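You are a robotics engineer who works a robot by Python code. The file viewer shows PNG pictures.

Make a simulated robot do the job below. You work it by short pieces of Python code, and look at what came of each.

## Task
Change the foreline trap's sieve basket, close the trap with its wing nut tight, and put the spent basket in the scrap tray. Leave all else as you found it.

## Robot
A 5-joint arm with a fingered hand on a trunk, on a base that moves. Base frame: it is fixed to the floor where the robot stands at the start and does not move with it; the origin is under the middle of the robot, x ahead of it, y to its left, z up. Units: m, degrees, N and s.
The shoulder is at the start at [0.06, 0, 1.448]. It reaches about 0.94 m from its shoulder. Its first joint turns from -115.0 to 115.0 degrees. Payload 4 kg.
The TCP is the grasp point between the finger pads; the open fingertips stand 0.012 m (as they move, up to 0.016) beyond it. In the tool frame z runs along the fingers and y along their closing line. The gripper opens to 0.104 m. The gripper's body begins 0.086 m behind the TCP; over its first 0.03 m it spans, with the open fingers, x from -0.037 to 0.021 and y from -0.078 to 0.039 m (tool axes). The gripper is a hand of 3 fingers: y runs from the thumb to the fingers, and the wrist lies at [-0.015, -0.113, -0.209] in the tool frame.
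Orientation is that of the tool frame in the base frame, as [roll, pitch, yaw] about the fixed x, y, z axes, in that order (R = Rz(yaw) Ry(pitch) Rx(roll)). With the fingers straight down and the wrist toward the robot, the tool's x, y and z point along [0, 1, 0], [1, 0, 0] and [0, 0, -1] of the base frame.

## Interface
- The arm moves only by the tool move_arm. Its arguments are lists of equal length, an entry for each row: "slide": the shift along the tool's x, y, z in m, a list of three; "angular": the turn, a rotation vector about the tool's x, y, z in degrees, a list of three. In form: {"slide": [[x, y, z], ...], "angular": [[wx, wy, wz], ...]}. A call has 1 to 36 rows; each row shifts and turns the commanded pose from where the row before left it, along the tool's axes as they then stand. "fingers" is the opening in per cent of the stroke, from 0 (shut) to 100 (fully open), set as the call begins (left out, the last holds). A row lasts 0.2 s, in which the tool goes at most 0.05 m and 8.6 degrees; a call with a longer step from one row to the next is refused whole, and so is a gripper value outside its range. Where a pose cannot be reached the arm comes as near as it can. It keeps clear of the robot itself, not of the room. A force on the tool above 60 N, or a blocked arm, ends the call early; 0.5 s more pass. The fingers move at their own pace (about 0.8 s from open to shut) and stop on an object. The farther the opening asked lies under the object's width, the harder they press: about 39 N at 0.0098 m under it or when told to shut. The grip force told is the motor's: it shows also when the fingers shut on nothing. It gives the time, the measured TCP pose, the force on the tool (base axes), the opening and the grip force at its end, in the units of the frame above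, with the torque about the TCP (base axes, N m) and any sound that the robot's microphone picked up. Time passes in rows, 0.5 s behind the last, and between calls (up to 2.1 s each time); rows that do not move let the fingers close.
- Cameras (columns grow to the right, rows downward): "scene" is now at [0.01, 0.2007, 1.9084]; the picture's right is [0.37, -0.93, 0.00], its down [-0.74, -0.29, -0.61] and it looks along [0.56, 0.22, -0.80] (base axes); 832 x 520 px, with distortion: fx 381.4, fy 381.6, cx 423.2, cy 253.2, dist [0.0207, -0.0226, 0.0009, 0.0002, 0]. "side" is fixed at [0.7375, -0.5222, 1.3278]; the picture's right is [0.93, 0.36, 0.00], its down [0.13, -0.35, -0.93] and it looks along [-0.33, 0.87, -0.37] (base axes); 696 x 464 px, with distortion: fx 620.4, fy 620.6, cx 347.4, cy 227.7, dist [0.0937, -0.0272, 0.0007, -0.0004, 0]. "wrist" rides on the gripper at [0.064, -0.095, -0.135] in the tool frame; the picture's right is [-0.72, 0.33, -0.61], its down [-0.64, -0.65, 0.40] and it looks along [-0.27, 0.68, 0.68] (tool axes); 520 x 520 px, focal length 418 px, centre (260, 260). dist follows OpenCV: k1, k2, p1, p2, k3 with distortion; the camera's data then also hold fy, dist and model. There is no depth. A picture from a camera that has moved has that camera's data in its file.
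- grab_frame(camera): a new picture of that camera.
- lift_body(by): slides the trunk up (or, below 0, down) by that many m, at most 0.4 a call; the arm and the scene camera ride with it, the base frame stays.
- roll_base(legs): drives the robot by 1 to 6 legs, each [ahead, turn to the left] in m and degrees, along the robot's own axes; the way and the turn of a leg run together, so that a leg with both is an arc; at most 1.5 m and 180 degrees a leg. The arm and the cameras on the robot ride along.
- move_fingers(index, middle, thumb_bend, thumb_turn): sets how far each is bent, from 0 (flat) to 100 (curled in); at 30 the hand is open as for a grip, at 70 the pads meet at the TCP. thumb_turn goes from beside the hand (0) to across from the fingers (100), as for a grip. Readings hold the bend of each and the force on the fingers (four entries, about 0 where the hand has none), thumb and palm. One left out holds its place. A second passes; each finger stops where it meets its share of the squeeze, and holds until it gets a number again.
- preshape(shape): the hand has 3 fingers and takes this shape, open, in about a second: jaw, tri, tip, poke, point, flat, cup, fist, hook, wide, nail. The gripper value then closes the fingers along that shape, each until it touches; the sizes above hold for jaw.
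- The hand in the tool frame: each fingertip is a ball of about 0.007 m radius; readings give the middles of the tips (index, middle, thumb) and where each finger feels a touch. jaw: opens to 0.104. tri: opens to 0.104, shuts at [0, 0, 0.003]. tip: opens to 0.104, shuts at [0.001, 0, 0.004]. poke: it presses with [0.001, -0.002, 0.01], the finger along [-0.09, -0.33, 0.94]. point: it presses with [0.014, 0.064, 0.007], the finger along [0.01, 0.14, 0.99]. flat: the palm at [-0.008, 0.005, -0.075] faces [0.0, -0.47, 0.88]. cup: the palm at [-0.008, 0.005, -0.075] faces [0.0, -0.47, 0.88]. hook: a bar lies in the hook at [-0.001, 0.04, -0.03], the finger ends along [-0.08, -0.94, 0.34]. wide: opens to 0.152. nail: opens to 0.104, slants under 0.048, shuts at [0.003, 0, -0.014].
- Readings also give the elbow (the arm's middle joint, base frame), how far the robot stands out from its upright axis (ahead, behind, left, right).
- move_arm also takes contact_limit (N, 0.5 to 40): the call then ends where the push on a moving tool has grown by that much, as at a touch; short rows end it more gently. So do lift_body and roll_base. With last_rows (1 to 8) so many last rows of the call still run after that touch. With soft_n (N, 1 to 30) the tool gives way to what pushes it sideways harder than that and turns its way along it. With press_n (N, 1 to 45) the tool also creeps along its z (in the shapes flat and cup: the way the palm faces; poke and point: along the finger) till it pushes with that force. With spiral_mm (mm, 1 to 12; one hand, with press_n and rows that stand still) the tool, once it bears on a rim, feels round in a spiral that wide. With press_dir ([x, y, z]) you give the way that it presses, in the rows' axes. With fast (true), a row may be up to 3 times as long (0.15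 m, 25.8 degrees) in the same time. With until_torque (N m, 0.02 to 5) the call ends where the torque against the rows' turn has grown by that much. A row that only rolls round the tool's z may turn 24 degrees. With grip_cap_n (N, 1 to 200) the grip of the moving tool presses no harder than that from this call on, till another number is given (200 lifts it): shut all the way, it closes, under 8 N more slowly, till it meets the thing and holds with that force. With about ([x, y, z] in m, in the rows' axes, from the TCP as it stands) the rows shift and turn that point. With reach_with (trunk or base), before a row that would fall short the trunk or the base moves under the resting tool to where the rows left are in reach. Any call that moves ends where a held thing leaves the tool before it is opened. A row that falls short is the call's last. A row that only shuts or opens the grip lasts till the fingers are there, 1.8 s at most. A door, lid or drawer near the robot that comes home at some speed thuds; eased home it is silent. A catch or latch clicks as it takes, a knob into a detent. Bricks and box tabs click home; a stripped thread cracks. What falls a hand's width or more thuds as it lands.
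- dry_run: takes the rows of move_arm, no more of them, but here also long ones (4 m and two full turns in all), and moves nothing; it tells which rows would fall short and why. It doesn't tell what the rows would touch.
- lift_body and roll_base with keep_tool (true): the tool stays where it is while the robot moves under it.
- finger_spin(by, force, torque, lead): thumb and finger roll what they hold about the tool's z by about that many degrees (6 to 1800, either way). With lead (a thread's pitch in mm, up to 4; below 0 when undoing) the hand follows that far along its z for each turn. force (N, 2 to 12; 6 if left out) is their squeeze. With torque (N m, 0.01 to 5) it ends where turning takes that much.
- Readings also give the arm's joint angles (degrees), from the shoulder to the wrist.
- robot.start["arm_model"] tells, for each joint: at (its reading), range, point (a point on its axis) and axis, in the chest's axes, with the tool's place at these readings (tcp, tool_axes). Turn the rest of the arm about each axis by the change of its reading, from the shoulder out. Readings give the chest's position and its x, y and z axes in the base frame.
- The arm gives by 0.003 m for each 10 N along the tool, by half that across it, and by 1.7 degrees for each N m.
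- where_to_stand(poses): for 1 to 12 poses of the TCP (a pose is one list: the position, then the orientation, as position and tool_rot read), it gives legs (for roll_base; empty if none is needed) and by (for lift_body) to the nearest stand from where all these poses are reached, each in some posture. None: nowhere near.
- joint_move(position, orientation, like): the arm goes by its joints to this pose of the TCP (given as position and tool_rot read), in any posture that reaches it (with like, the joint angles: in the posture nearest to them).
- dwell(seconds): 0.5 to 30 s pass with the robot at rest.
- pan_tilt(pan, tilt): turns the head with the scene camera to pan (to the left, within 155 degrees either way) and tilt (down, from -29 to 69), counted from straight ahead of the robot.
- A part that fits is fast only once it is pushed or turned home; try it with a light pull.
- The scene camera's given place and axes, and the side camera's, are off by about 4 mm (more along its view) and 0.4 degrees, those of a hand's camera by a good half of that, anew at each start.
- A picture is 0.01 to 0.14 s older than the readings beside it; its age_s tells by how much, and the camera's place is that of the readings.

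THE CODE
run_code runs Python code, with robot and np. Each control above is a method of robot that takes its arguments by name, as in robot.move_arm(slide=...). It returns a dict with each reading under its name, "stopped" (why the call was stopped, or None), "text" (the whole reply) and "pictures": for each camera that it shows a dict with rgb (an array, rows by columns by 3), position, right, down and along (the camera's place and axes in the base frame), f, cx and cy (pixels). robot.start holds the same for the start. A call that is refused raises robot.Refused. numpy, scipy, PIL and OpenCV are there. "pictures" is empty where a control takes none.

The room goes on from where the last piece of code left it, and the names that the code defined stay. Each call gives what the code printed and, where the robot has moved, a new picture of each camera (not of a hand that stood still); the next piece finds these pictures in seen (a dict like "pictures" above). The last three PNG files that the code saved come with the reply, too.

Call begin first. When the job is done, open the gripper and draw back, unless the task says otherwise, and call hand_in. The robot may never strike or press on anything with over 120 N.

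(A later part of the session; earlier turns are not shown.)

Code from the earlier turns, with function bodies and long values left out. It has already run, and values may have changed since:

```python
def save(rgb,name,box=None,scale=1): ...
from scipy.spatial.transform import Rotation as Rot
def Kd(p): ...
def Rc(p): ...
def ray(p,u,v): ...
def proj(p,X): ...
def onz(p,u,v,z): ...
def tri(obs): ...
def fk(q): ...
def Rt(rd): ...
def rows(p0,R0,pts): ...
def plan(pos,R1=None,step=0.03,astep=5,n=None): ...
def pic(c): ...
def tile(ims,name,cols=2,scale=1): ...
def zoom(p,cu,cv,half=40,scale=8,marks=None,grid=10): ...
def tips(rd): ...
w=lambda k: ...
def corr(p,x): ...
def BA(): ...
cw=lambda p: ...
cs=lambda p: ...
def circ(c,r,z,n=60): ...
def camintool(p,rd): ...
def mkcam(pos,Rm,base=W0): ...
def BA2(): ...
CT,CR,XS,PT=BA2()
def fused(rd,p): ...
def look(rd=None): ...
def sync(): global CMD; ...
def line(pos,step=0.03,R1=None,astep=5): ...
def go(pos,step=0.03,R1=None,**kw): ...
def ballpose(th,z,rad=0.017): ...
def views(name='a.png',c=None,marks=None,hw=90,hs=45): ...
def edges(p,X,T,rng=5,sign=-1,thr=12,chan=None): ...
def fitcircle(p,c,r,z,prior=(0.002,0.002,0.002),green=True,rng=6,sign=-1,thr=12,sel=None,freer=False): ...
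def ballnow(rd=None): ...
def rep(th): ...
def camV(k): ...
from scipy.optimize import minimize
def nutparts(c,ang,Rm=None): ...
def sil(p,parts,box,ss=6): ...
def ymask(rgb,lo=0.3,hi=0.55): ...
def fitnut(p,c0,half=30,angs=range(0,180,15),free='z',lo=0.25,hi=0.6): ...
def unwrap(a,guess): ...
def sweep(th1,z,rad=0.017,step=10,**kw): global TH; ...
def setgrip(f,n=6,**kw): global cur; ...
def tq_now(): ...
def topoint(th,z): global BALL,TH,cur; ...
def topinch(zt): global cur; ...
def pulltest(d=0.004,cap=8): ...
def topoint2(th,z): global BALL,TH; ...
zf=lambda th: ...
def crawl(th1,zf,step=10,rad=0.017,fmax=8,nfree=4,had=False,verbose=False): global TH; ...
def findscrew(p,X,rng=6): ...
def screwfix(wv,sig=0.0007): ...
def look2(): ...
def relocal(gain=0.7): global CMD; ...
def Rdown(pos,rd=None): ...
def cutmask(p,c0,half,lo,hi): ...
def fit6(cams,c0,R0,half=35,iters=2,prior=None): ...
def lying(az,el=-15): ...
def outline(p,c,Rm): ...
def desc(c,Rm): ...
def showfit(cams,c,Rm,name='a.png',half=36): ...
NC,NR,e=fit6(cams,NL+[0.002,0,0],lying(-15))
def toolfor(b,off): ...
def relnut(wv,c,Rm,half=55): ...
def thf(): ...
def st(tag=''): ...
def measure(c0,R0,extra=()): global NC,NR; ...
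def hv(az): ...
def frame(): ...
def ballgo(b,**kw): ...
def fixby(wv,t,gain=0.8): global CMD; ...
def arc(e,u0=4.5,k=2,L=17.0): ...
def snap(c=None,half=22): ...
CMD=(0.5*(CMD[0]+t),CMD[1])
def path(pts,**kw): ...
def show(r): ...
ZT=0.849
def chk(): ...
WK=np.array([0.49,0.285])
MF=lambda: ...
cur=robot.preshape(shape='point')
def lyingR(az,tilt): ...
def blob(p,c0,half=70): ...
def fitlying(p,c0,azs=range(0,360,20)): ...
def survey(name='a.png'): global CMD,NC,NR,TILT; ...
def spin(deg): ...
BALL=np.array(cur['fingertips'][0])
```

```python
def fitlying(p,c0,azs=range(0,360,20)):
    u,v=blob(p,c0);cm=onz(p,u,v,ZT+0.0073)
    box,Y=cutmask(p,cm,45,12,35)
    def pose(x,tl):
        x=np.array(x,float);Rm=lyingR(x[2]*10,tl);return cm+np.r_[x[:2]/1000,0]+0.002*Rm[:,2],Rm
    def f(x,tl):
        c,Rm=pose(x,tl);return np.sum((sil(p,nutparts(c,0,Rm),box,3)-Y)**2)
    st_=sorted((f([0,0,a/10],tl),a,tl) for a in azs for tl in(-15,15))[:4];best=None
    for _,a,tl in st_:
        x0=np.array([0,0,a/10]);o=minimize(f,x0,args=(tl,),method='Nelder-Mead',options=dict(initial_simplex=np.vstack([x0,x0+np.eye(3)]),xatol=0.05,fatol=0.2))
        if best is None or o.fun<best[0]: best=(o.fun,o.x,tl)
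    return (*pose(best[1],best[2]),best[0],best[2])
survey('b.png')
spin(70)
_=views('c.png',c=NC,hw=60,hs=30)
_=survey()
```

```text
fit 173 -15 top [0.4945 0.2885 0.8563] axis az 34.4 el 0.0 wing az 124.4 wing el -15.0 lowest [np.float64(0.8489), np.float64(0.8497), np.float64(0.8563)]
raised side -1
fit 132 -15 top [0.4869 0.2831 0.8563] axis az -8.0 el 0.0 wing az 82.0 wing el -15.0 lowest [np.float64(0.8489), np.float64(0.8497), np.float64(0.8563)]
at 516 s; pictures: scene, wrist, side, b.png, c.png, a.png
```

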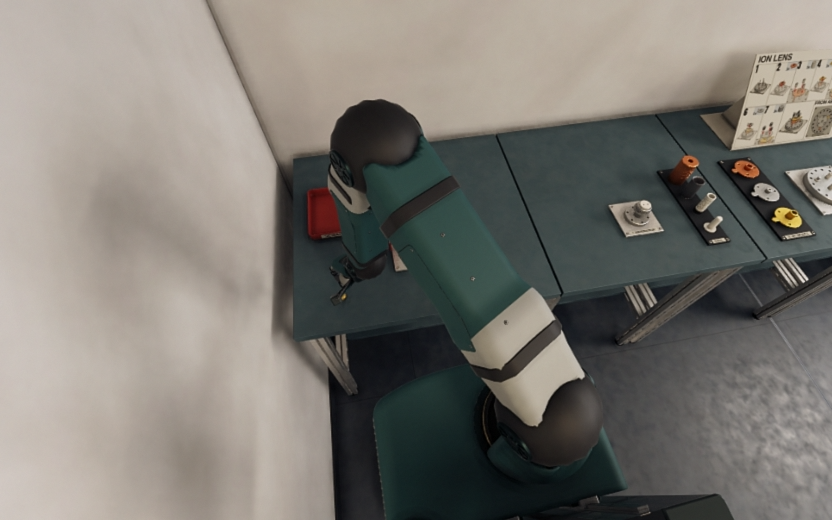

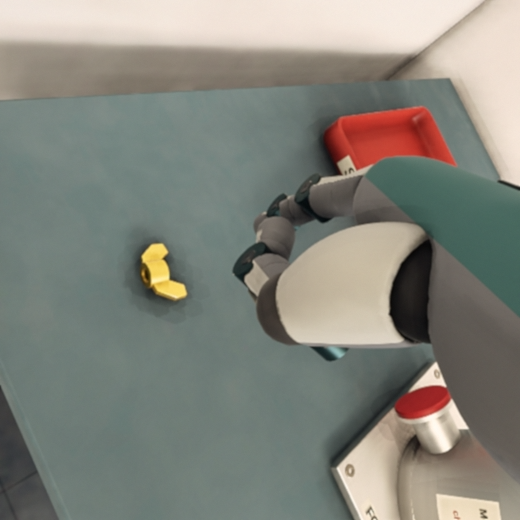

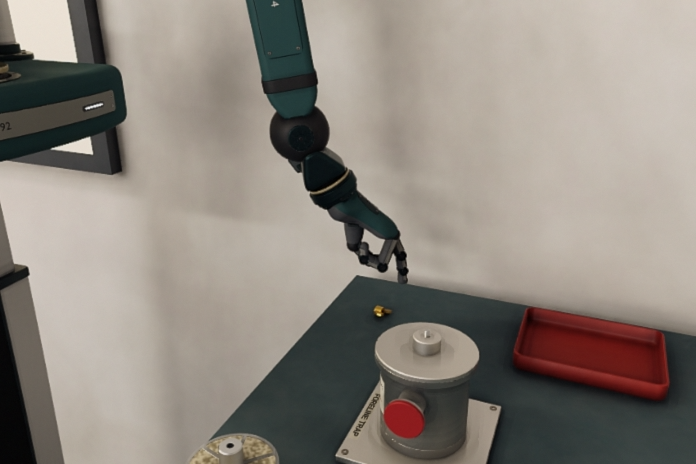

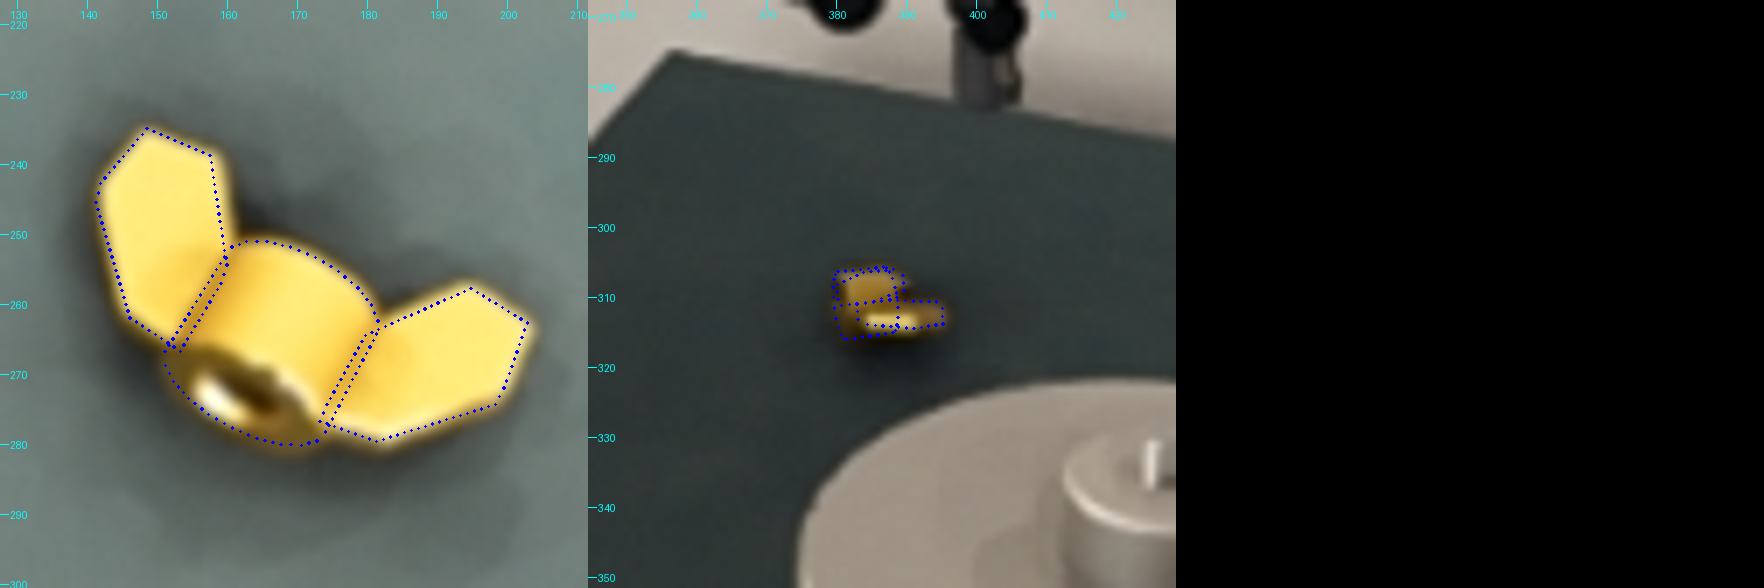

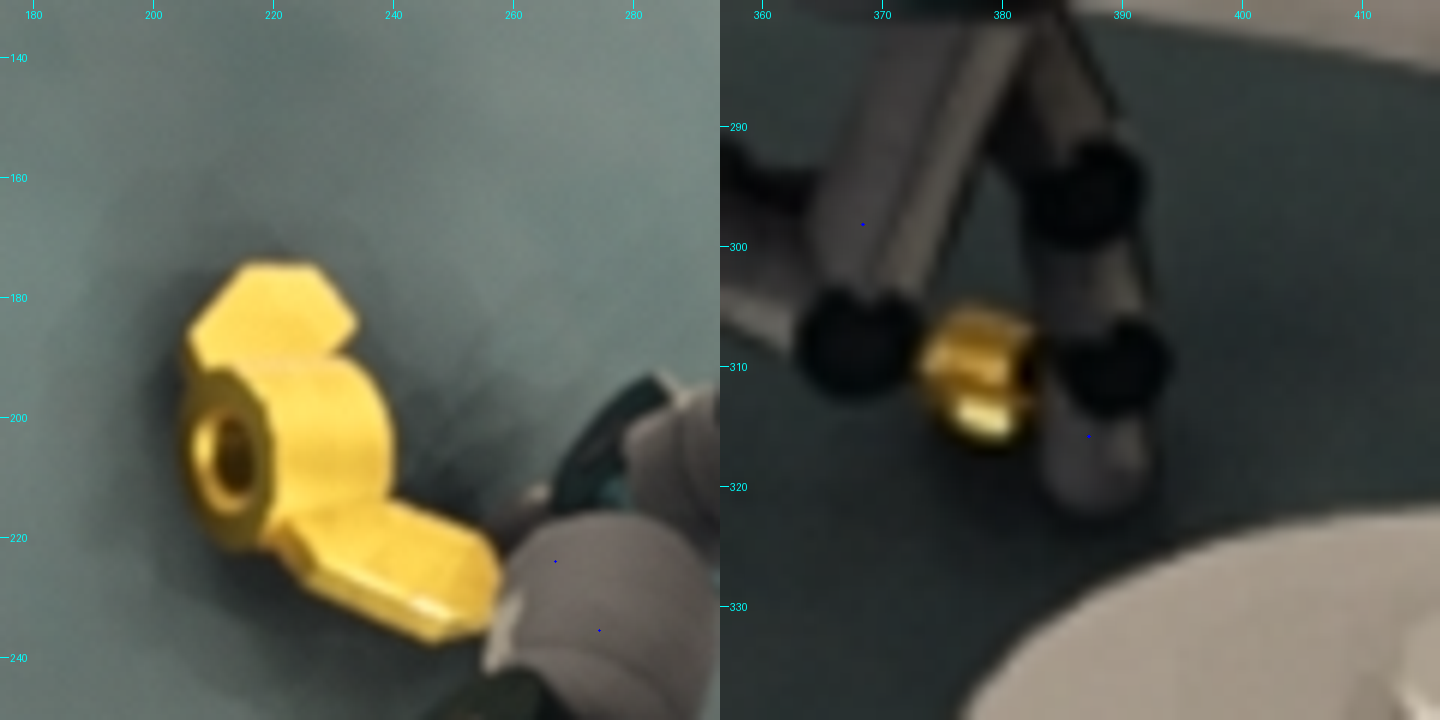

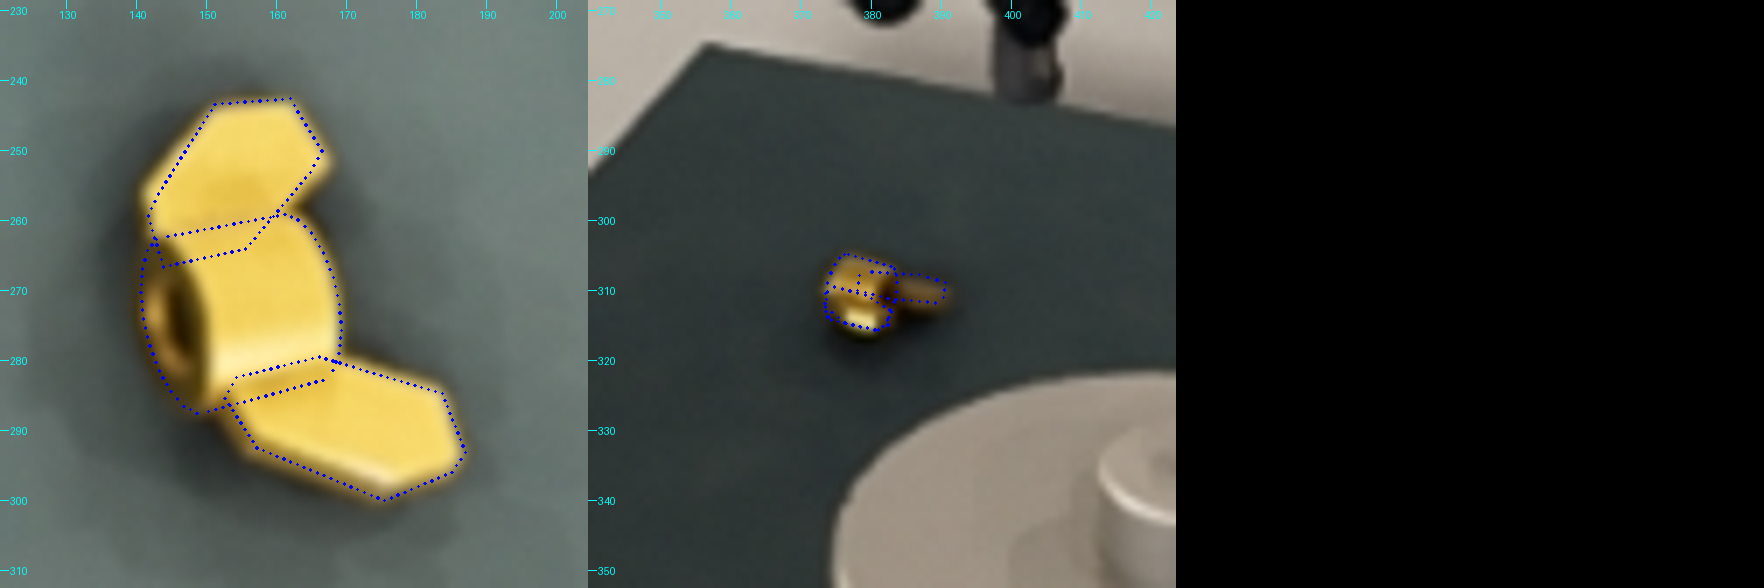

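```python
def nutaz(): return np.degrees(np.arctan2(NR[1,2],NR[0,2]))
for it in range(5):
    rad_az=np.degrees(np.arctan2(NC[1],NC[0]-0.06))
    need=(nutaz()-(rad_az-180)+40)%360-40
    print('need',round(need))
    if need<14 or TILT>0 or NC[0]<0.45 or NC[1]>0.34: break
    spin(min(70,need*1.3+5));_=survey()
```

```text
need 138
raised side -1
fit 125 -15 top [0.4791 0.2843 0.8563] axis az -47.7 el 0.0 wing az 42.3 wing el -15.0 lowest [np.float64(0.8489), np.float64(0.8497), np.float64(0.8563)]
need 98
raised side -1
fit 128 -15 top [0.4722 0.2919 0.8563] axis az -94.1 el 0.0 wing az -4.1 wing el -15.0 lowest [np.float64(0.8489), np.float64(0.8497), np.float64(0.8563)]
need 51
raised side -1
fit 117 -15 top [0.4652 0.3059 0.8563] axis az -155.3 el 0.0 wing az -65.3 wing el -15.0 lowest [np.float64(0.8489), np.float64(0.8497), np.float64(0.8563)]
need -12
at 550 s; pictures: scene, wrist, side, a.png
```

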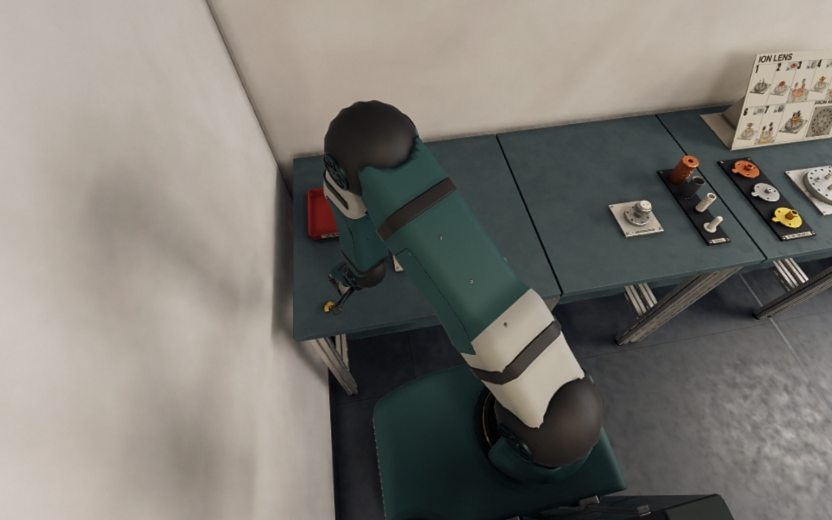

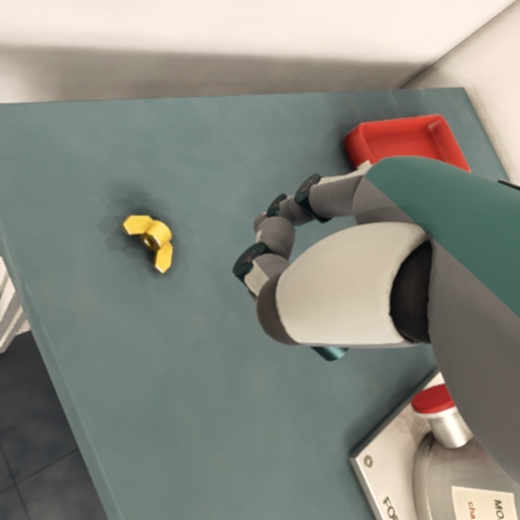

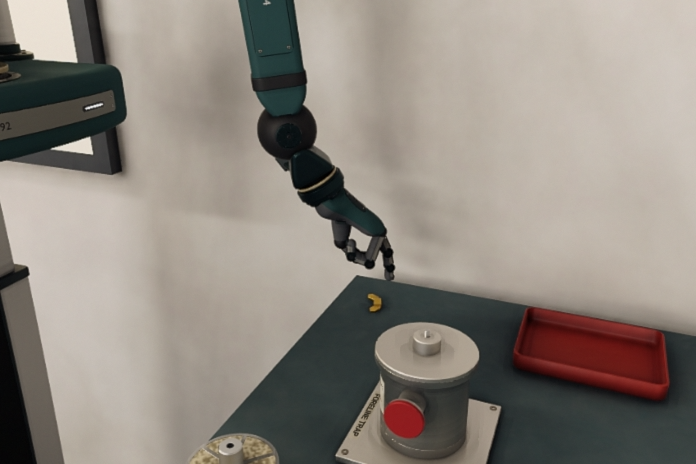

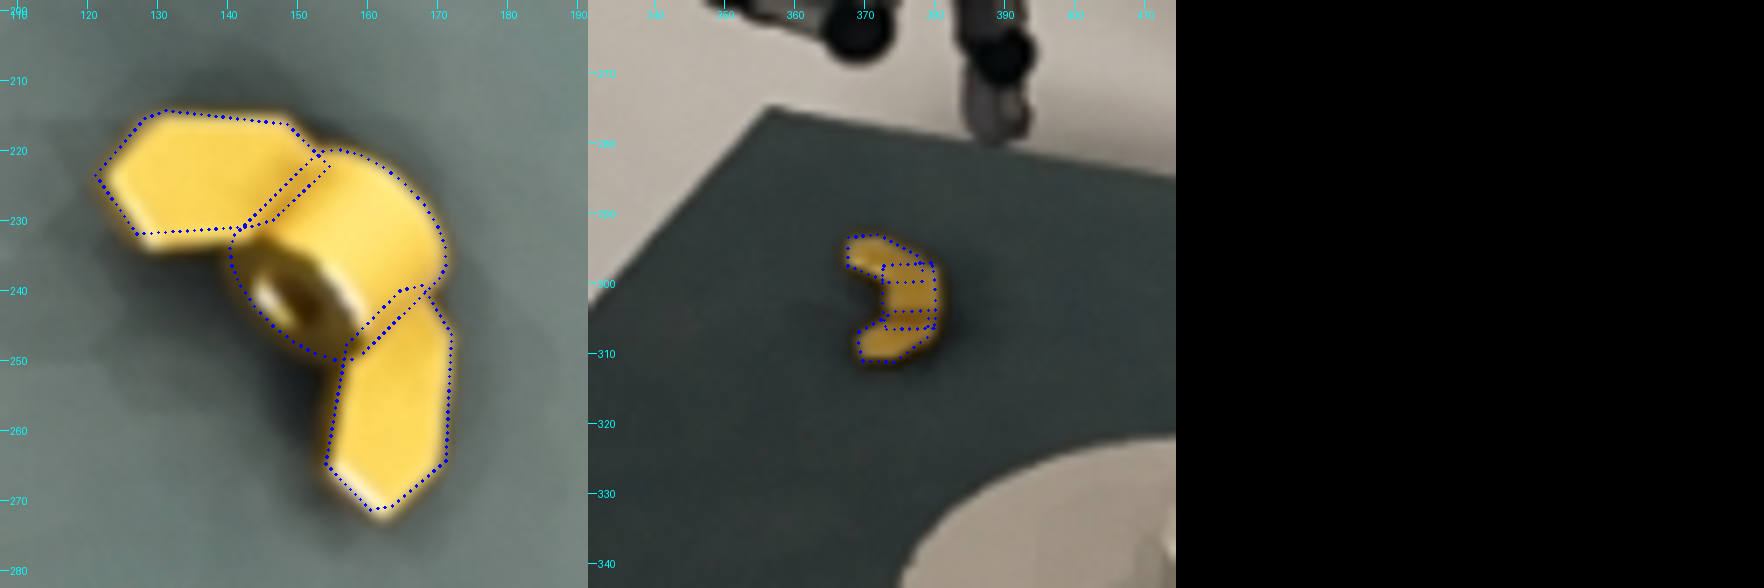

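```python
PITCH=-5
wv,sv=survey()
BALL=np.array(cur['fingertips'][0]);print(BALL)
n,w_,PV=frame()
B0=PV+0.004*n+[0,0,0.0216]
ballgo(B0+[0,0,0.025],step=0.015,quiet=True)
ballgo(B0+[0,0,0.004],step=0.005,contact_limit=2)
def snap(c=None,half=18,sc=10):
    sv=corr(pic('side'),XS);c=PV+[0,0,0.013] if c is None else c
    return zoom(255*(np.asarray(sv['rgb'])/255)**0.65,*proj(sv,c)[0],half=half,scale=sc,marks=proj(sv,np.vstack([tips(cur),PV,B0])))
wv,sv,t,Rm=views('b.png',c=PV+[0,0,0.01],hw=60,hs=24,marks=np.vstack(nutparts(NC,0,NR)[1:]+[B0]));print('fused-CMD',t-CMD[0],cur['fingertips'][0])
```

```text
fit 100 -15 top [0.4662 0.3064 0.8563] axis az -156.1 el 0.0 wing az -66.1 wing el -15.0 lowest [np.float64(0.8489), np.float64(0.8497), np.float64(0.8563)]
[ 0.0142  0.0619 -0.0012]
stop: None | t 554.4 pos [0.4288, 0.2637, 0.8678] rot [175.0, -0.1, 123.5] F [-0.12, -0.01, 0.11] T [0.01, 0.01, -0.01] open 0.0959 grip 0.0 ff [0.1, 0.0, 0.0, 0.0, 0.0, 0.0]
fused-CMD [ 0.0003  0.0004 -0.0001] [0.0142, 0.0619, -0.0012]
at 554 s; pictures: scene, wrist, side, a.png, b.png
```

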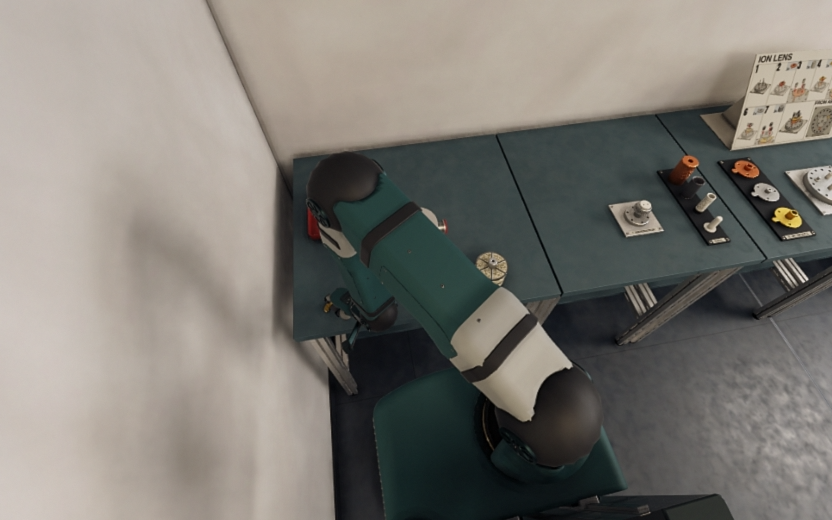

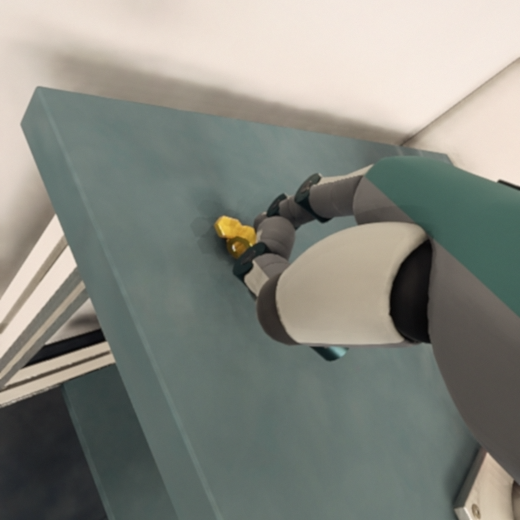

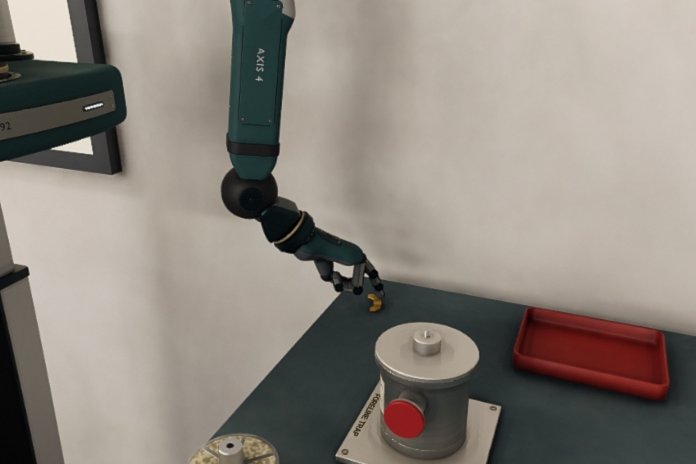

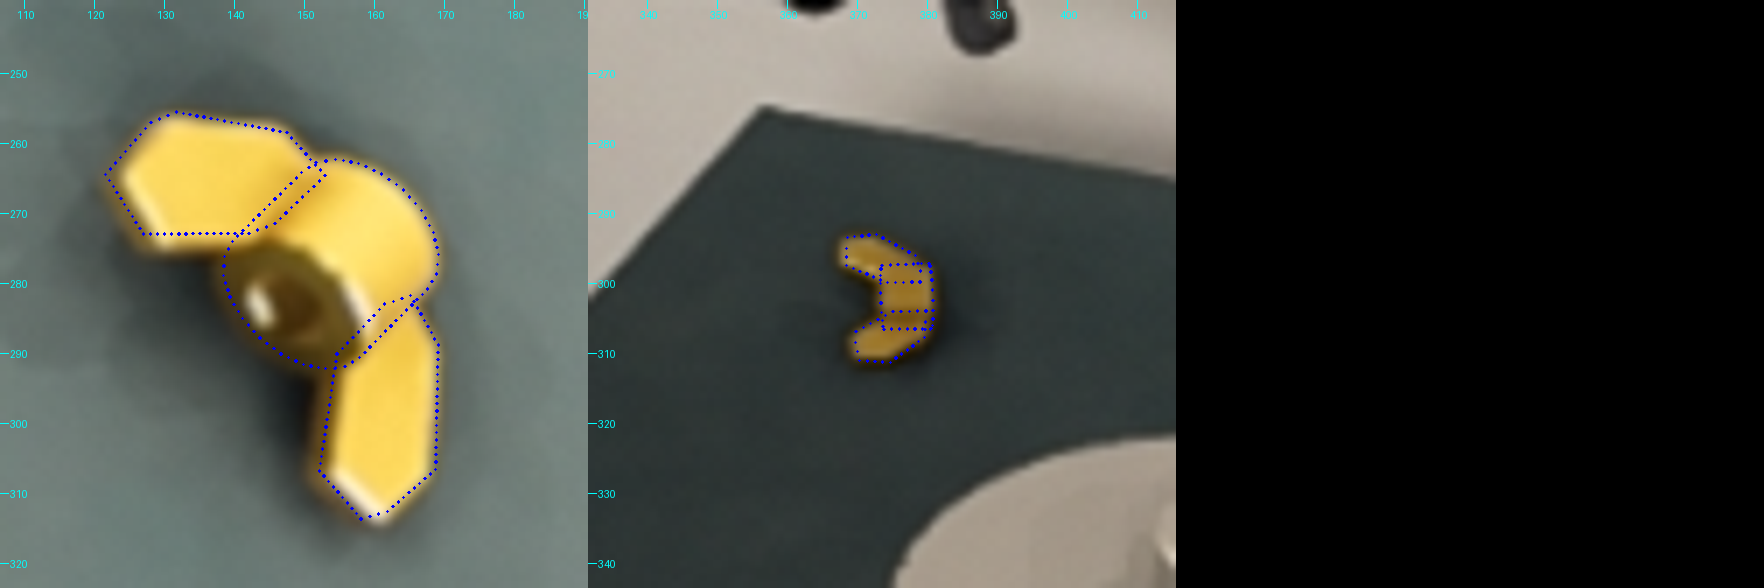

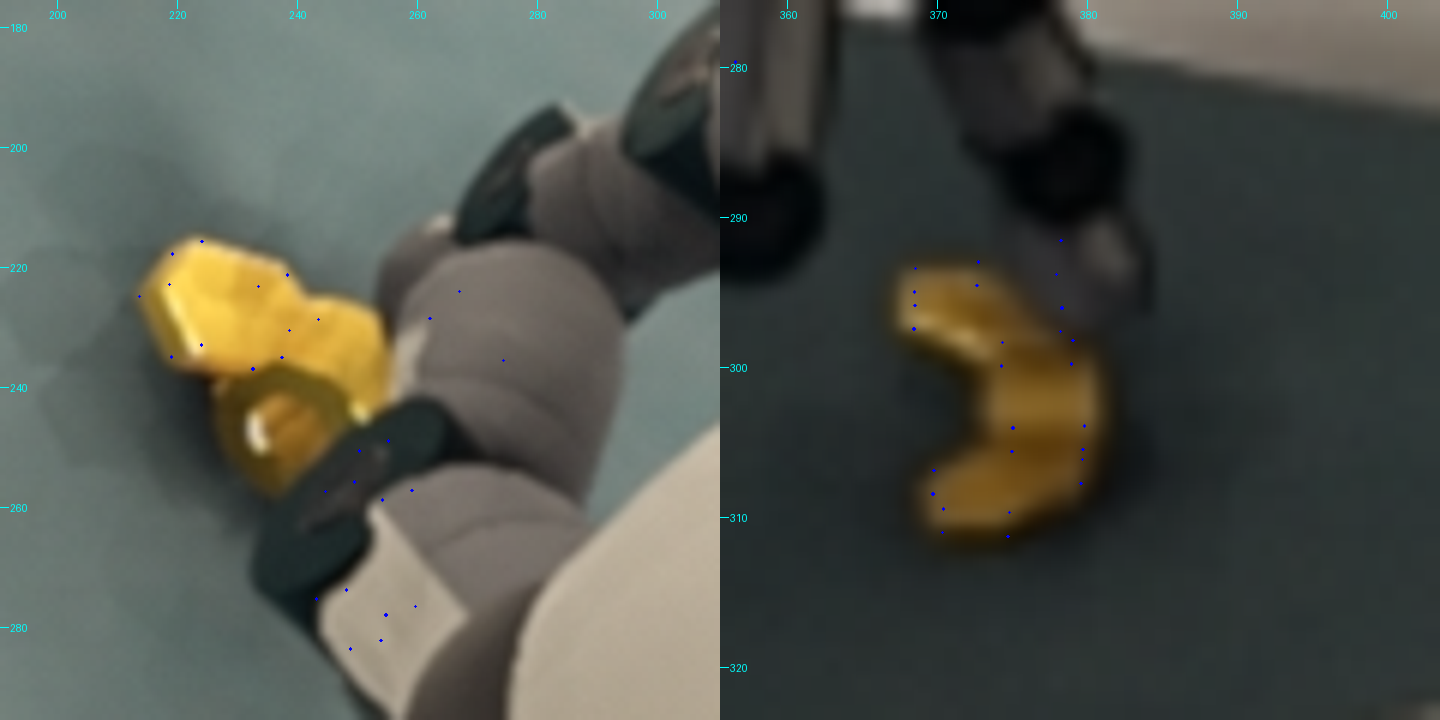

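```python
path([CMD[0]+0.0012*n+[0,0,-0.002]],quiet=True)
def pressmove(d,N=1.5,rest=4,steps=1):
    global cur,CMD
    P=[CMD[0]+d*(i+1)/steps for i in range(steps)]
    path(P,rest=rest,quiet=True,press_n=N,press_dir=(CMD[1].T@[0,0,-1.]).tolist())
    F=MF();b=tips(cur)[0]-PV
    print(f"ball n {b@n*1000:.1f} w {b@w_*1000:.1f} z {b[2]*1000:.1f} | F n {F@n:.2f} w {F@w_:.2f} z {F[2]:.2f} ff {cur['finger forces'][0]}",cur['fingertips'][0],cur.get('touch'))
ims=[snap()]
pressmove(np.zeros(3),rest=8);ims.append(snap())
for i in range(2):
    pressmove(-0.002*n);ims.append(snap())
tile(ims,'b.png',4)
_=views('a.png',c=PV+[0,0,0.01],hw=60,hs=24)
```

```text
ball n 3.6 w 1.2 z 20.9 | F n -0.04 w 0.29 z 1.07 ff 1.5 [0.0138, 0.0638, -0.0001] [[0.013, 0.0627, 0.0062], None, None]
ball n 1.4 w 1.2 z 20.8 | F n -0.14 w 0.17 z 1.21 ff 1.0 [0.0138, 0.0638, -0.0001] [[0.0137, 0.0625, 0.0059], None, None]
ball n -0.6 w 1.4 z 20.8 | F n 0.01 w 0.10 z 1.35 ff 1.5 [0.0138, 0.0638, -0.0001] [[0.0141, 0.0615, 0.0048], None, None]
at 560 s; pictures: scene, wrist, side, b.png, a.png
```

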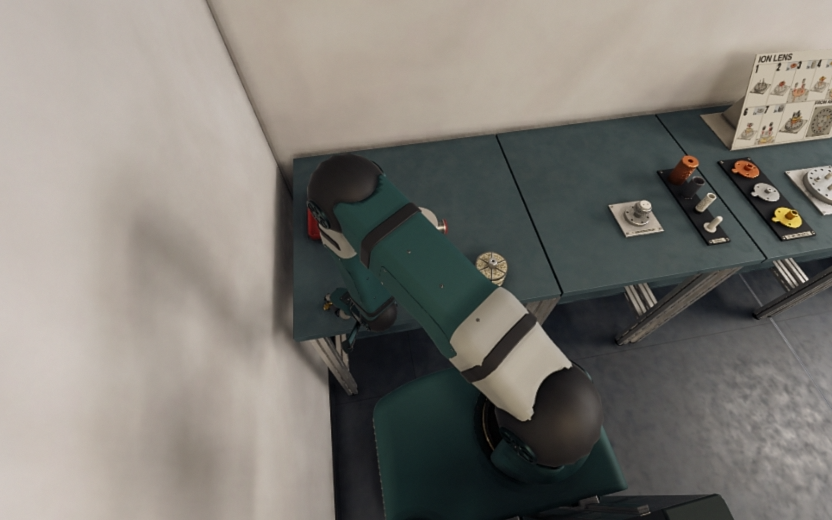

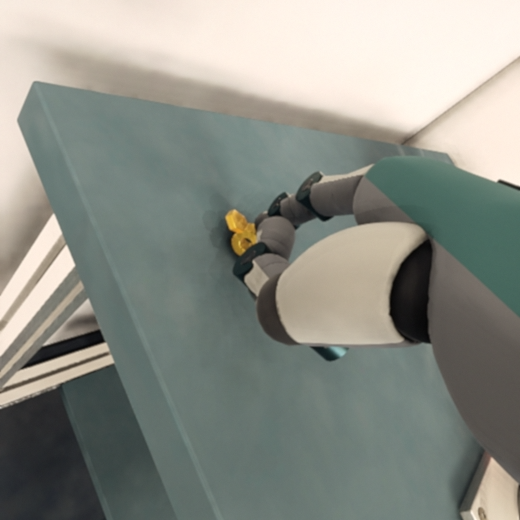

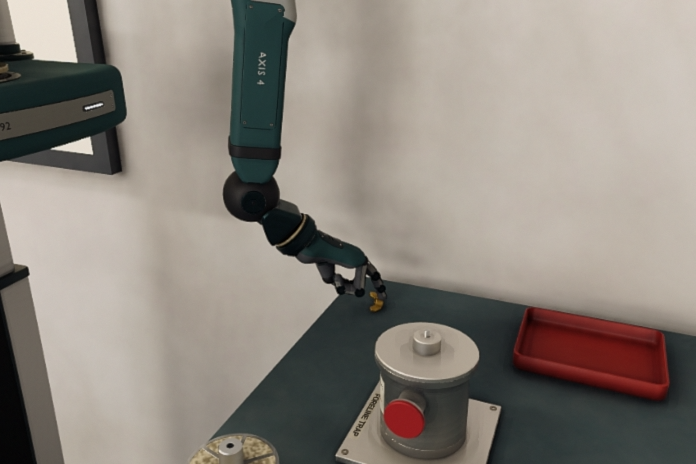

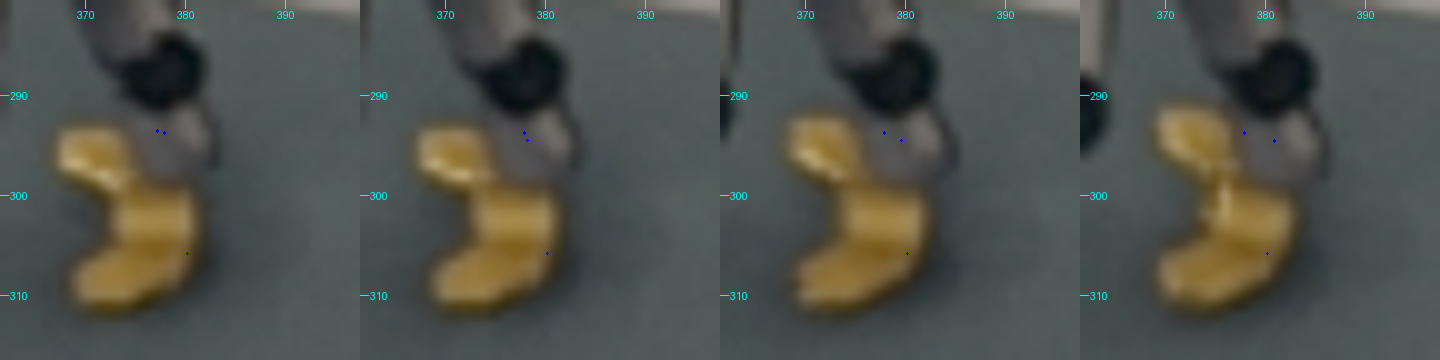

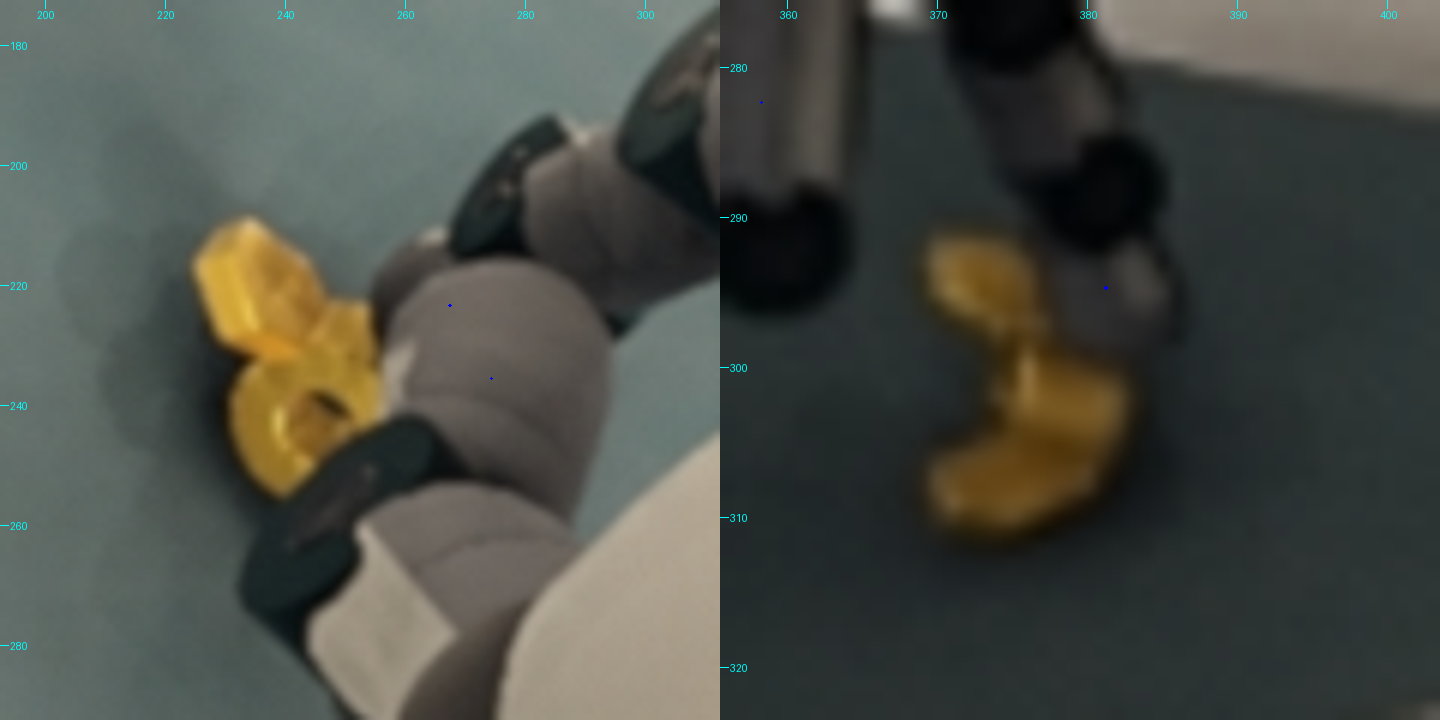

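```python
ims=[]
for i in range(4):
    pressmove(-0.002*n);ims.append(snap(PV-0.003*n+[0,0,0.013]))
tile(ims,'b.png',4)
_=views('a.png',c=PV+[0,0,0.01],hw=60,hs=24)
```

```text
ball n -1.2 w 1.5 z 20.0 | F n -0.07 w 0.12 z 1.50 ff 1.1 [0.0146, 0.0622, 0.0003] [[0.0141, 0.0604, 0.0054], None, None]
ball n -4.4 w 0.1 z 20.1 | F n -0.35 w 0.18 z 1.16 ff 1.2 [0.0146, 0.0622, 0.0003] [[0.014, 0.0588, 0.005], None, None]
ball n -5.8 w 1.5 z 18.7 | F n -0.40 w -0.25 z 0.90 ff 1.0 [0.0133, 0.0625, -0.0002] [[0.0137, 0.0591, 0.0044], None, None]
ball n -8.1 w 1.6 z 19.5 | F n -0.58 w -0.30 z 0.76 ff 0.9 [0.0143, 0.0632, -0.0001] [[0.0135, 0.0575, 0.0039], None, None]
at 566 s; pictures: scene, wrist, side, b.png, a.png
```

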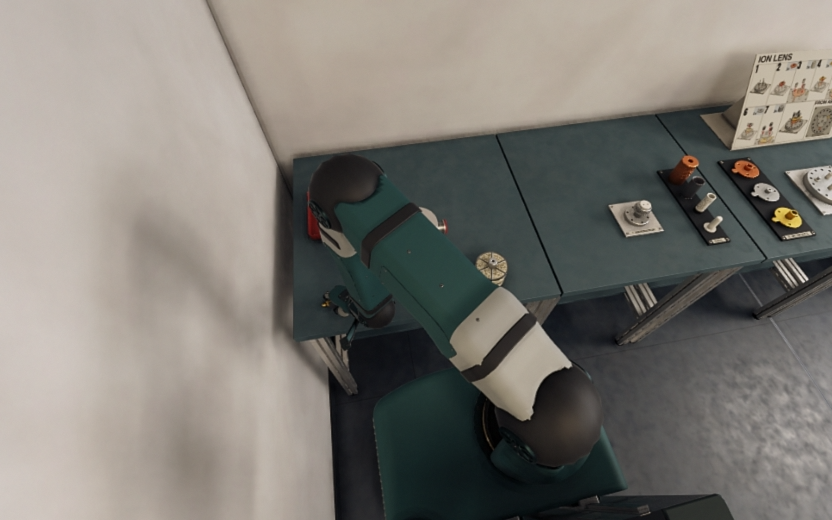

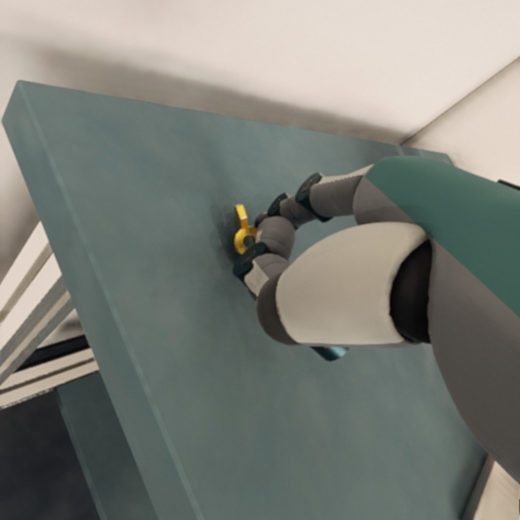

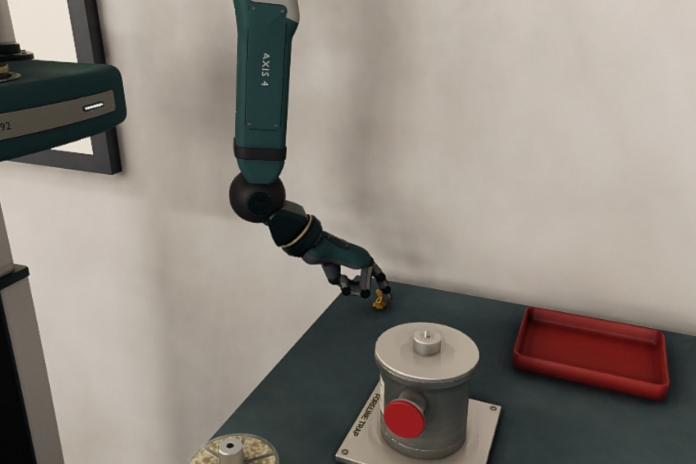

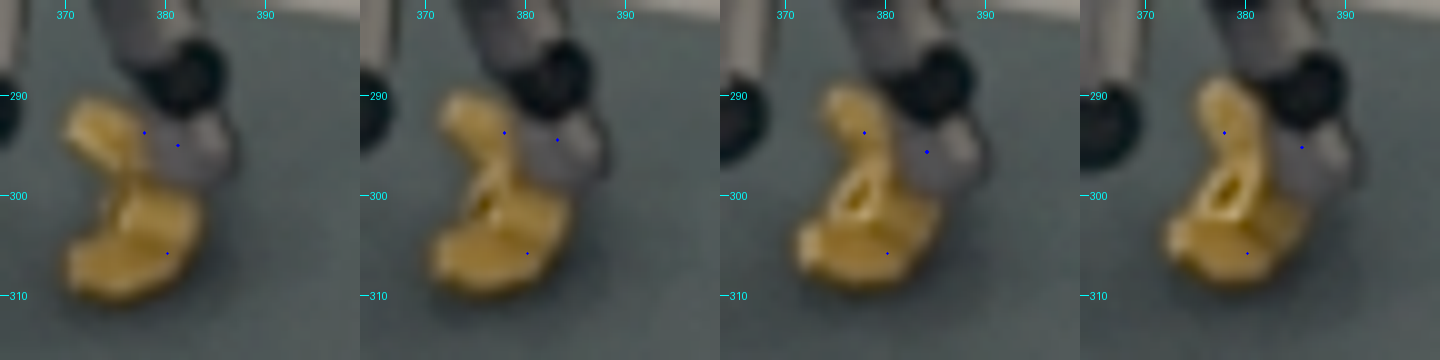

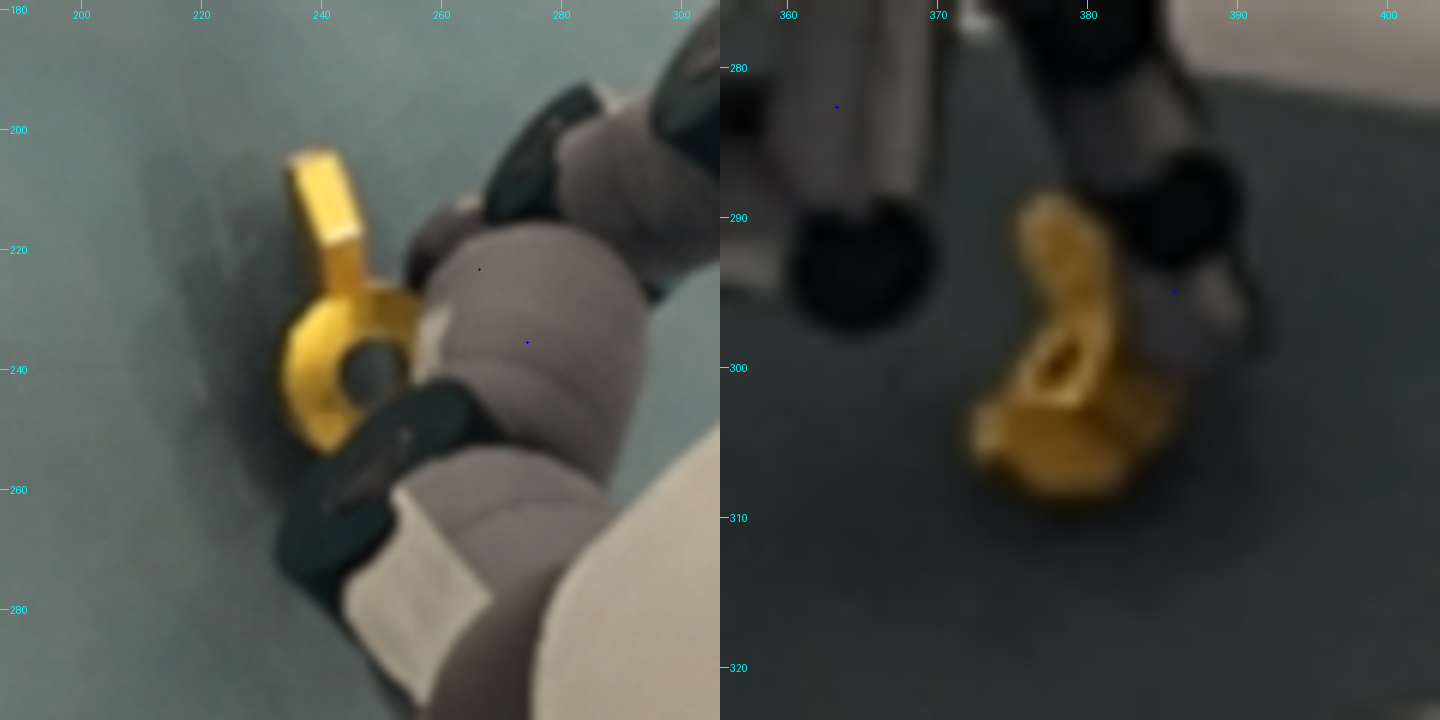

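```python
ims=[]
for i in range(2):
    pressmove(-0.0017*n,N=1.0,rest=3);ims.append(snap(PV-0.006*n+[0,0,0.013]))
for i in range(6):
    path([CMD[0]-0.0017*n+[0,0,-0.0003]],quiet=True);print(MF(),cur['finger forces'][0]);ims.append(snap(PV-0.006*n+[0,0,0.013]))
tile(ims,'b.png',4)
_=views('a.png',c=PV-0.006*n+[0,0,0.01],hw=60,hs=24)
```

```text
ball n -8.4 w 2.5 z 16.5 | F n -0.45 w -0.24 z 0.44 ff 0.1 [0.0138, 0.0618, 0.0006] None
ball n -12.7 w 1.5 z 16.8 | F n 0.03 w -0.06 z 0.09 ff 0.0 [0.0132, 0.063, -0.0006] None
[ 0.08 -0.06  0.1 ] 0.0
[ 0.1  -0.1  -0.28] 0.1
[ 0.34  0.27 -0.32] 0.0
[ 0.11 -0.33 -0.17] 0.1
[-0.19  0.5   0.24] 0.0
[-0.11 -0.11  0.1 ] 0.0
at 573 s; pictures: scene, wrist, side, b.png, a.png
```

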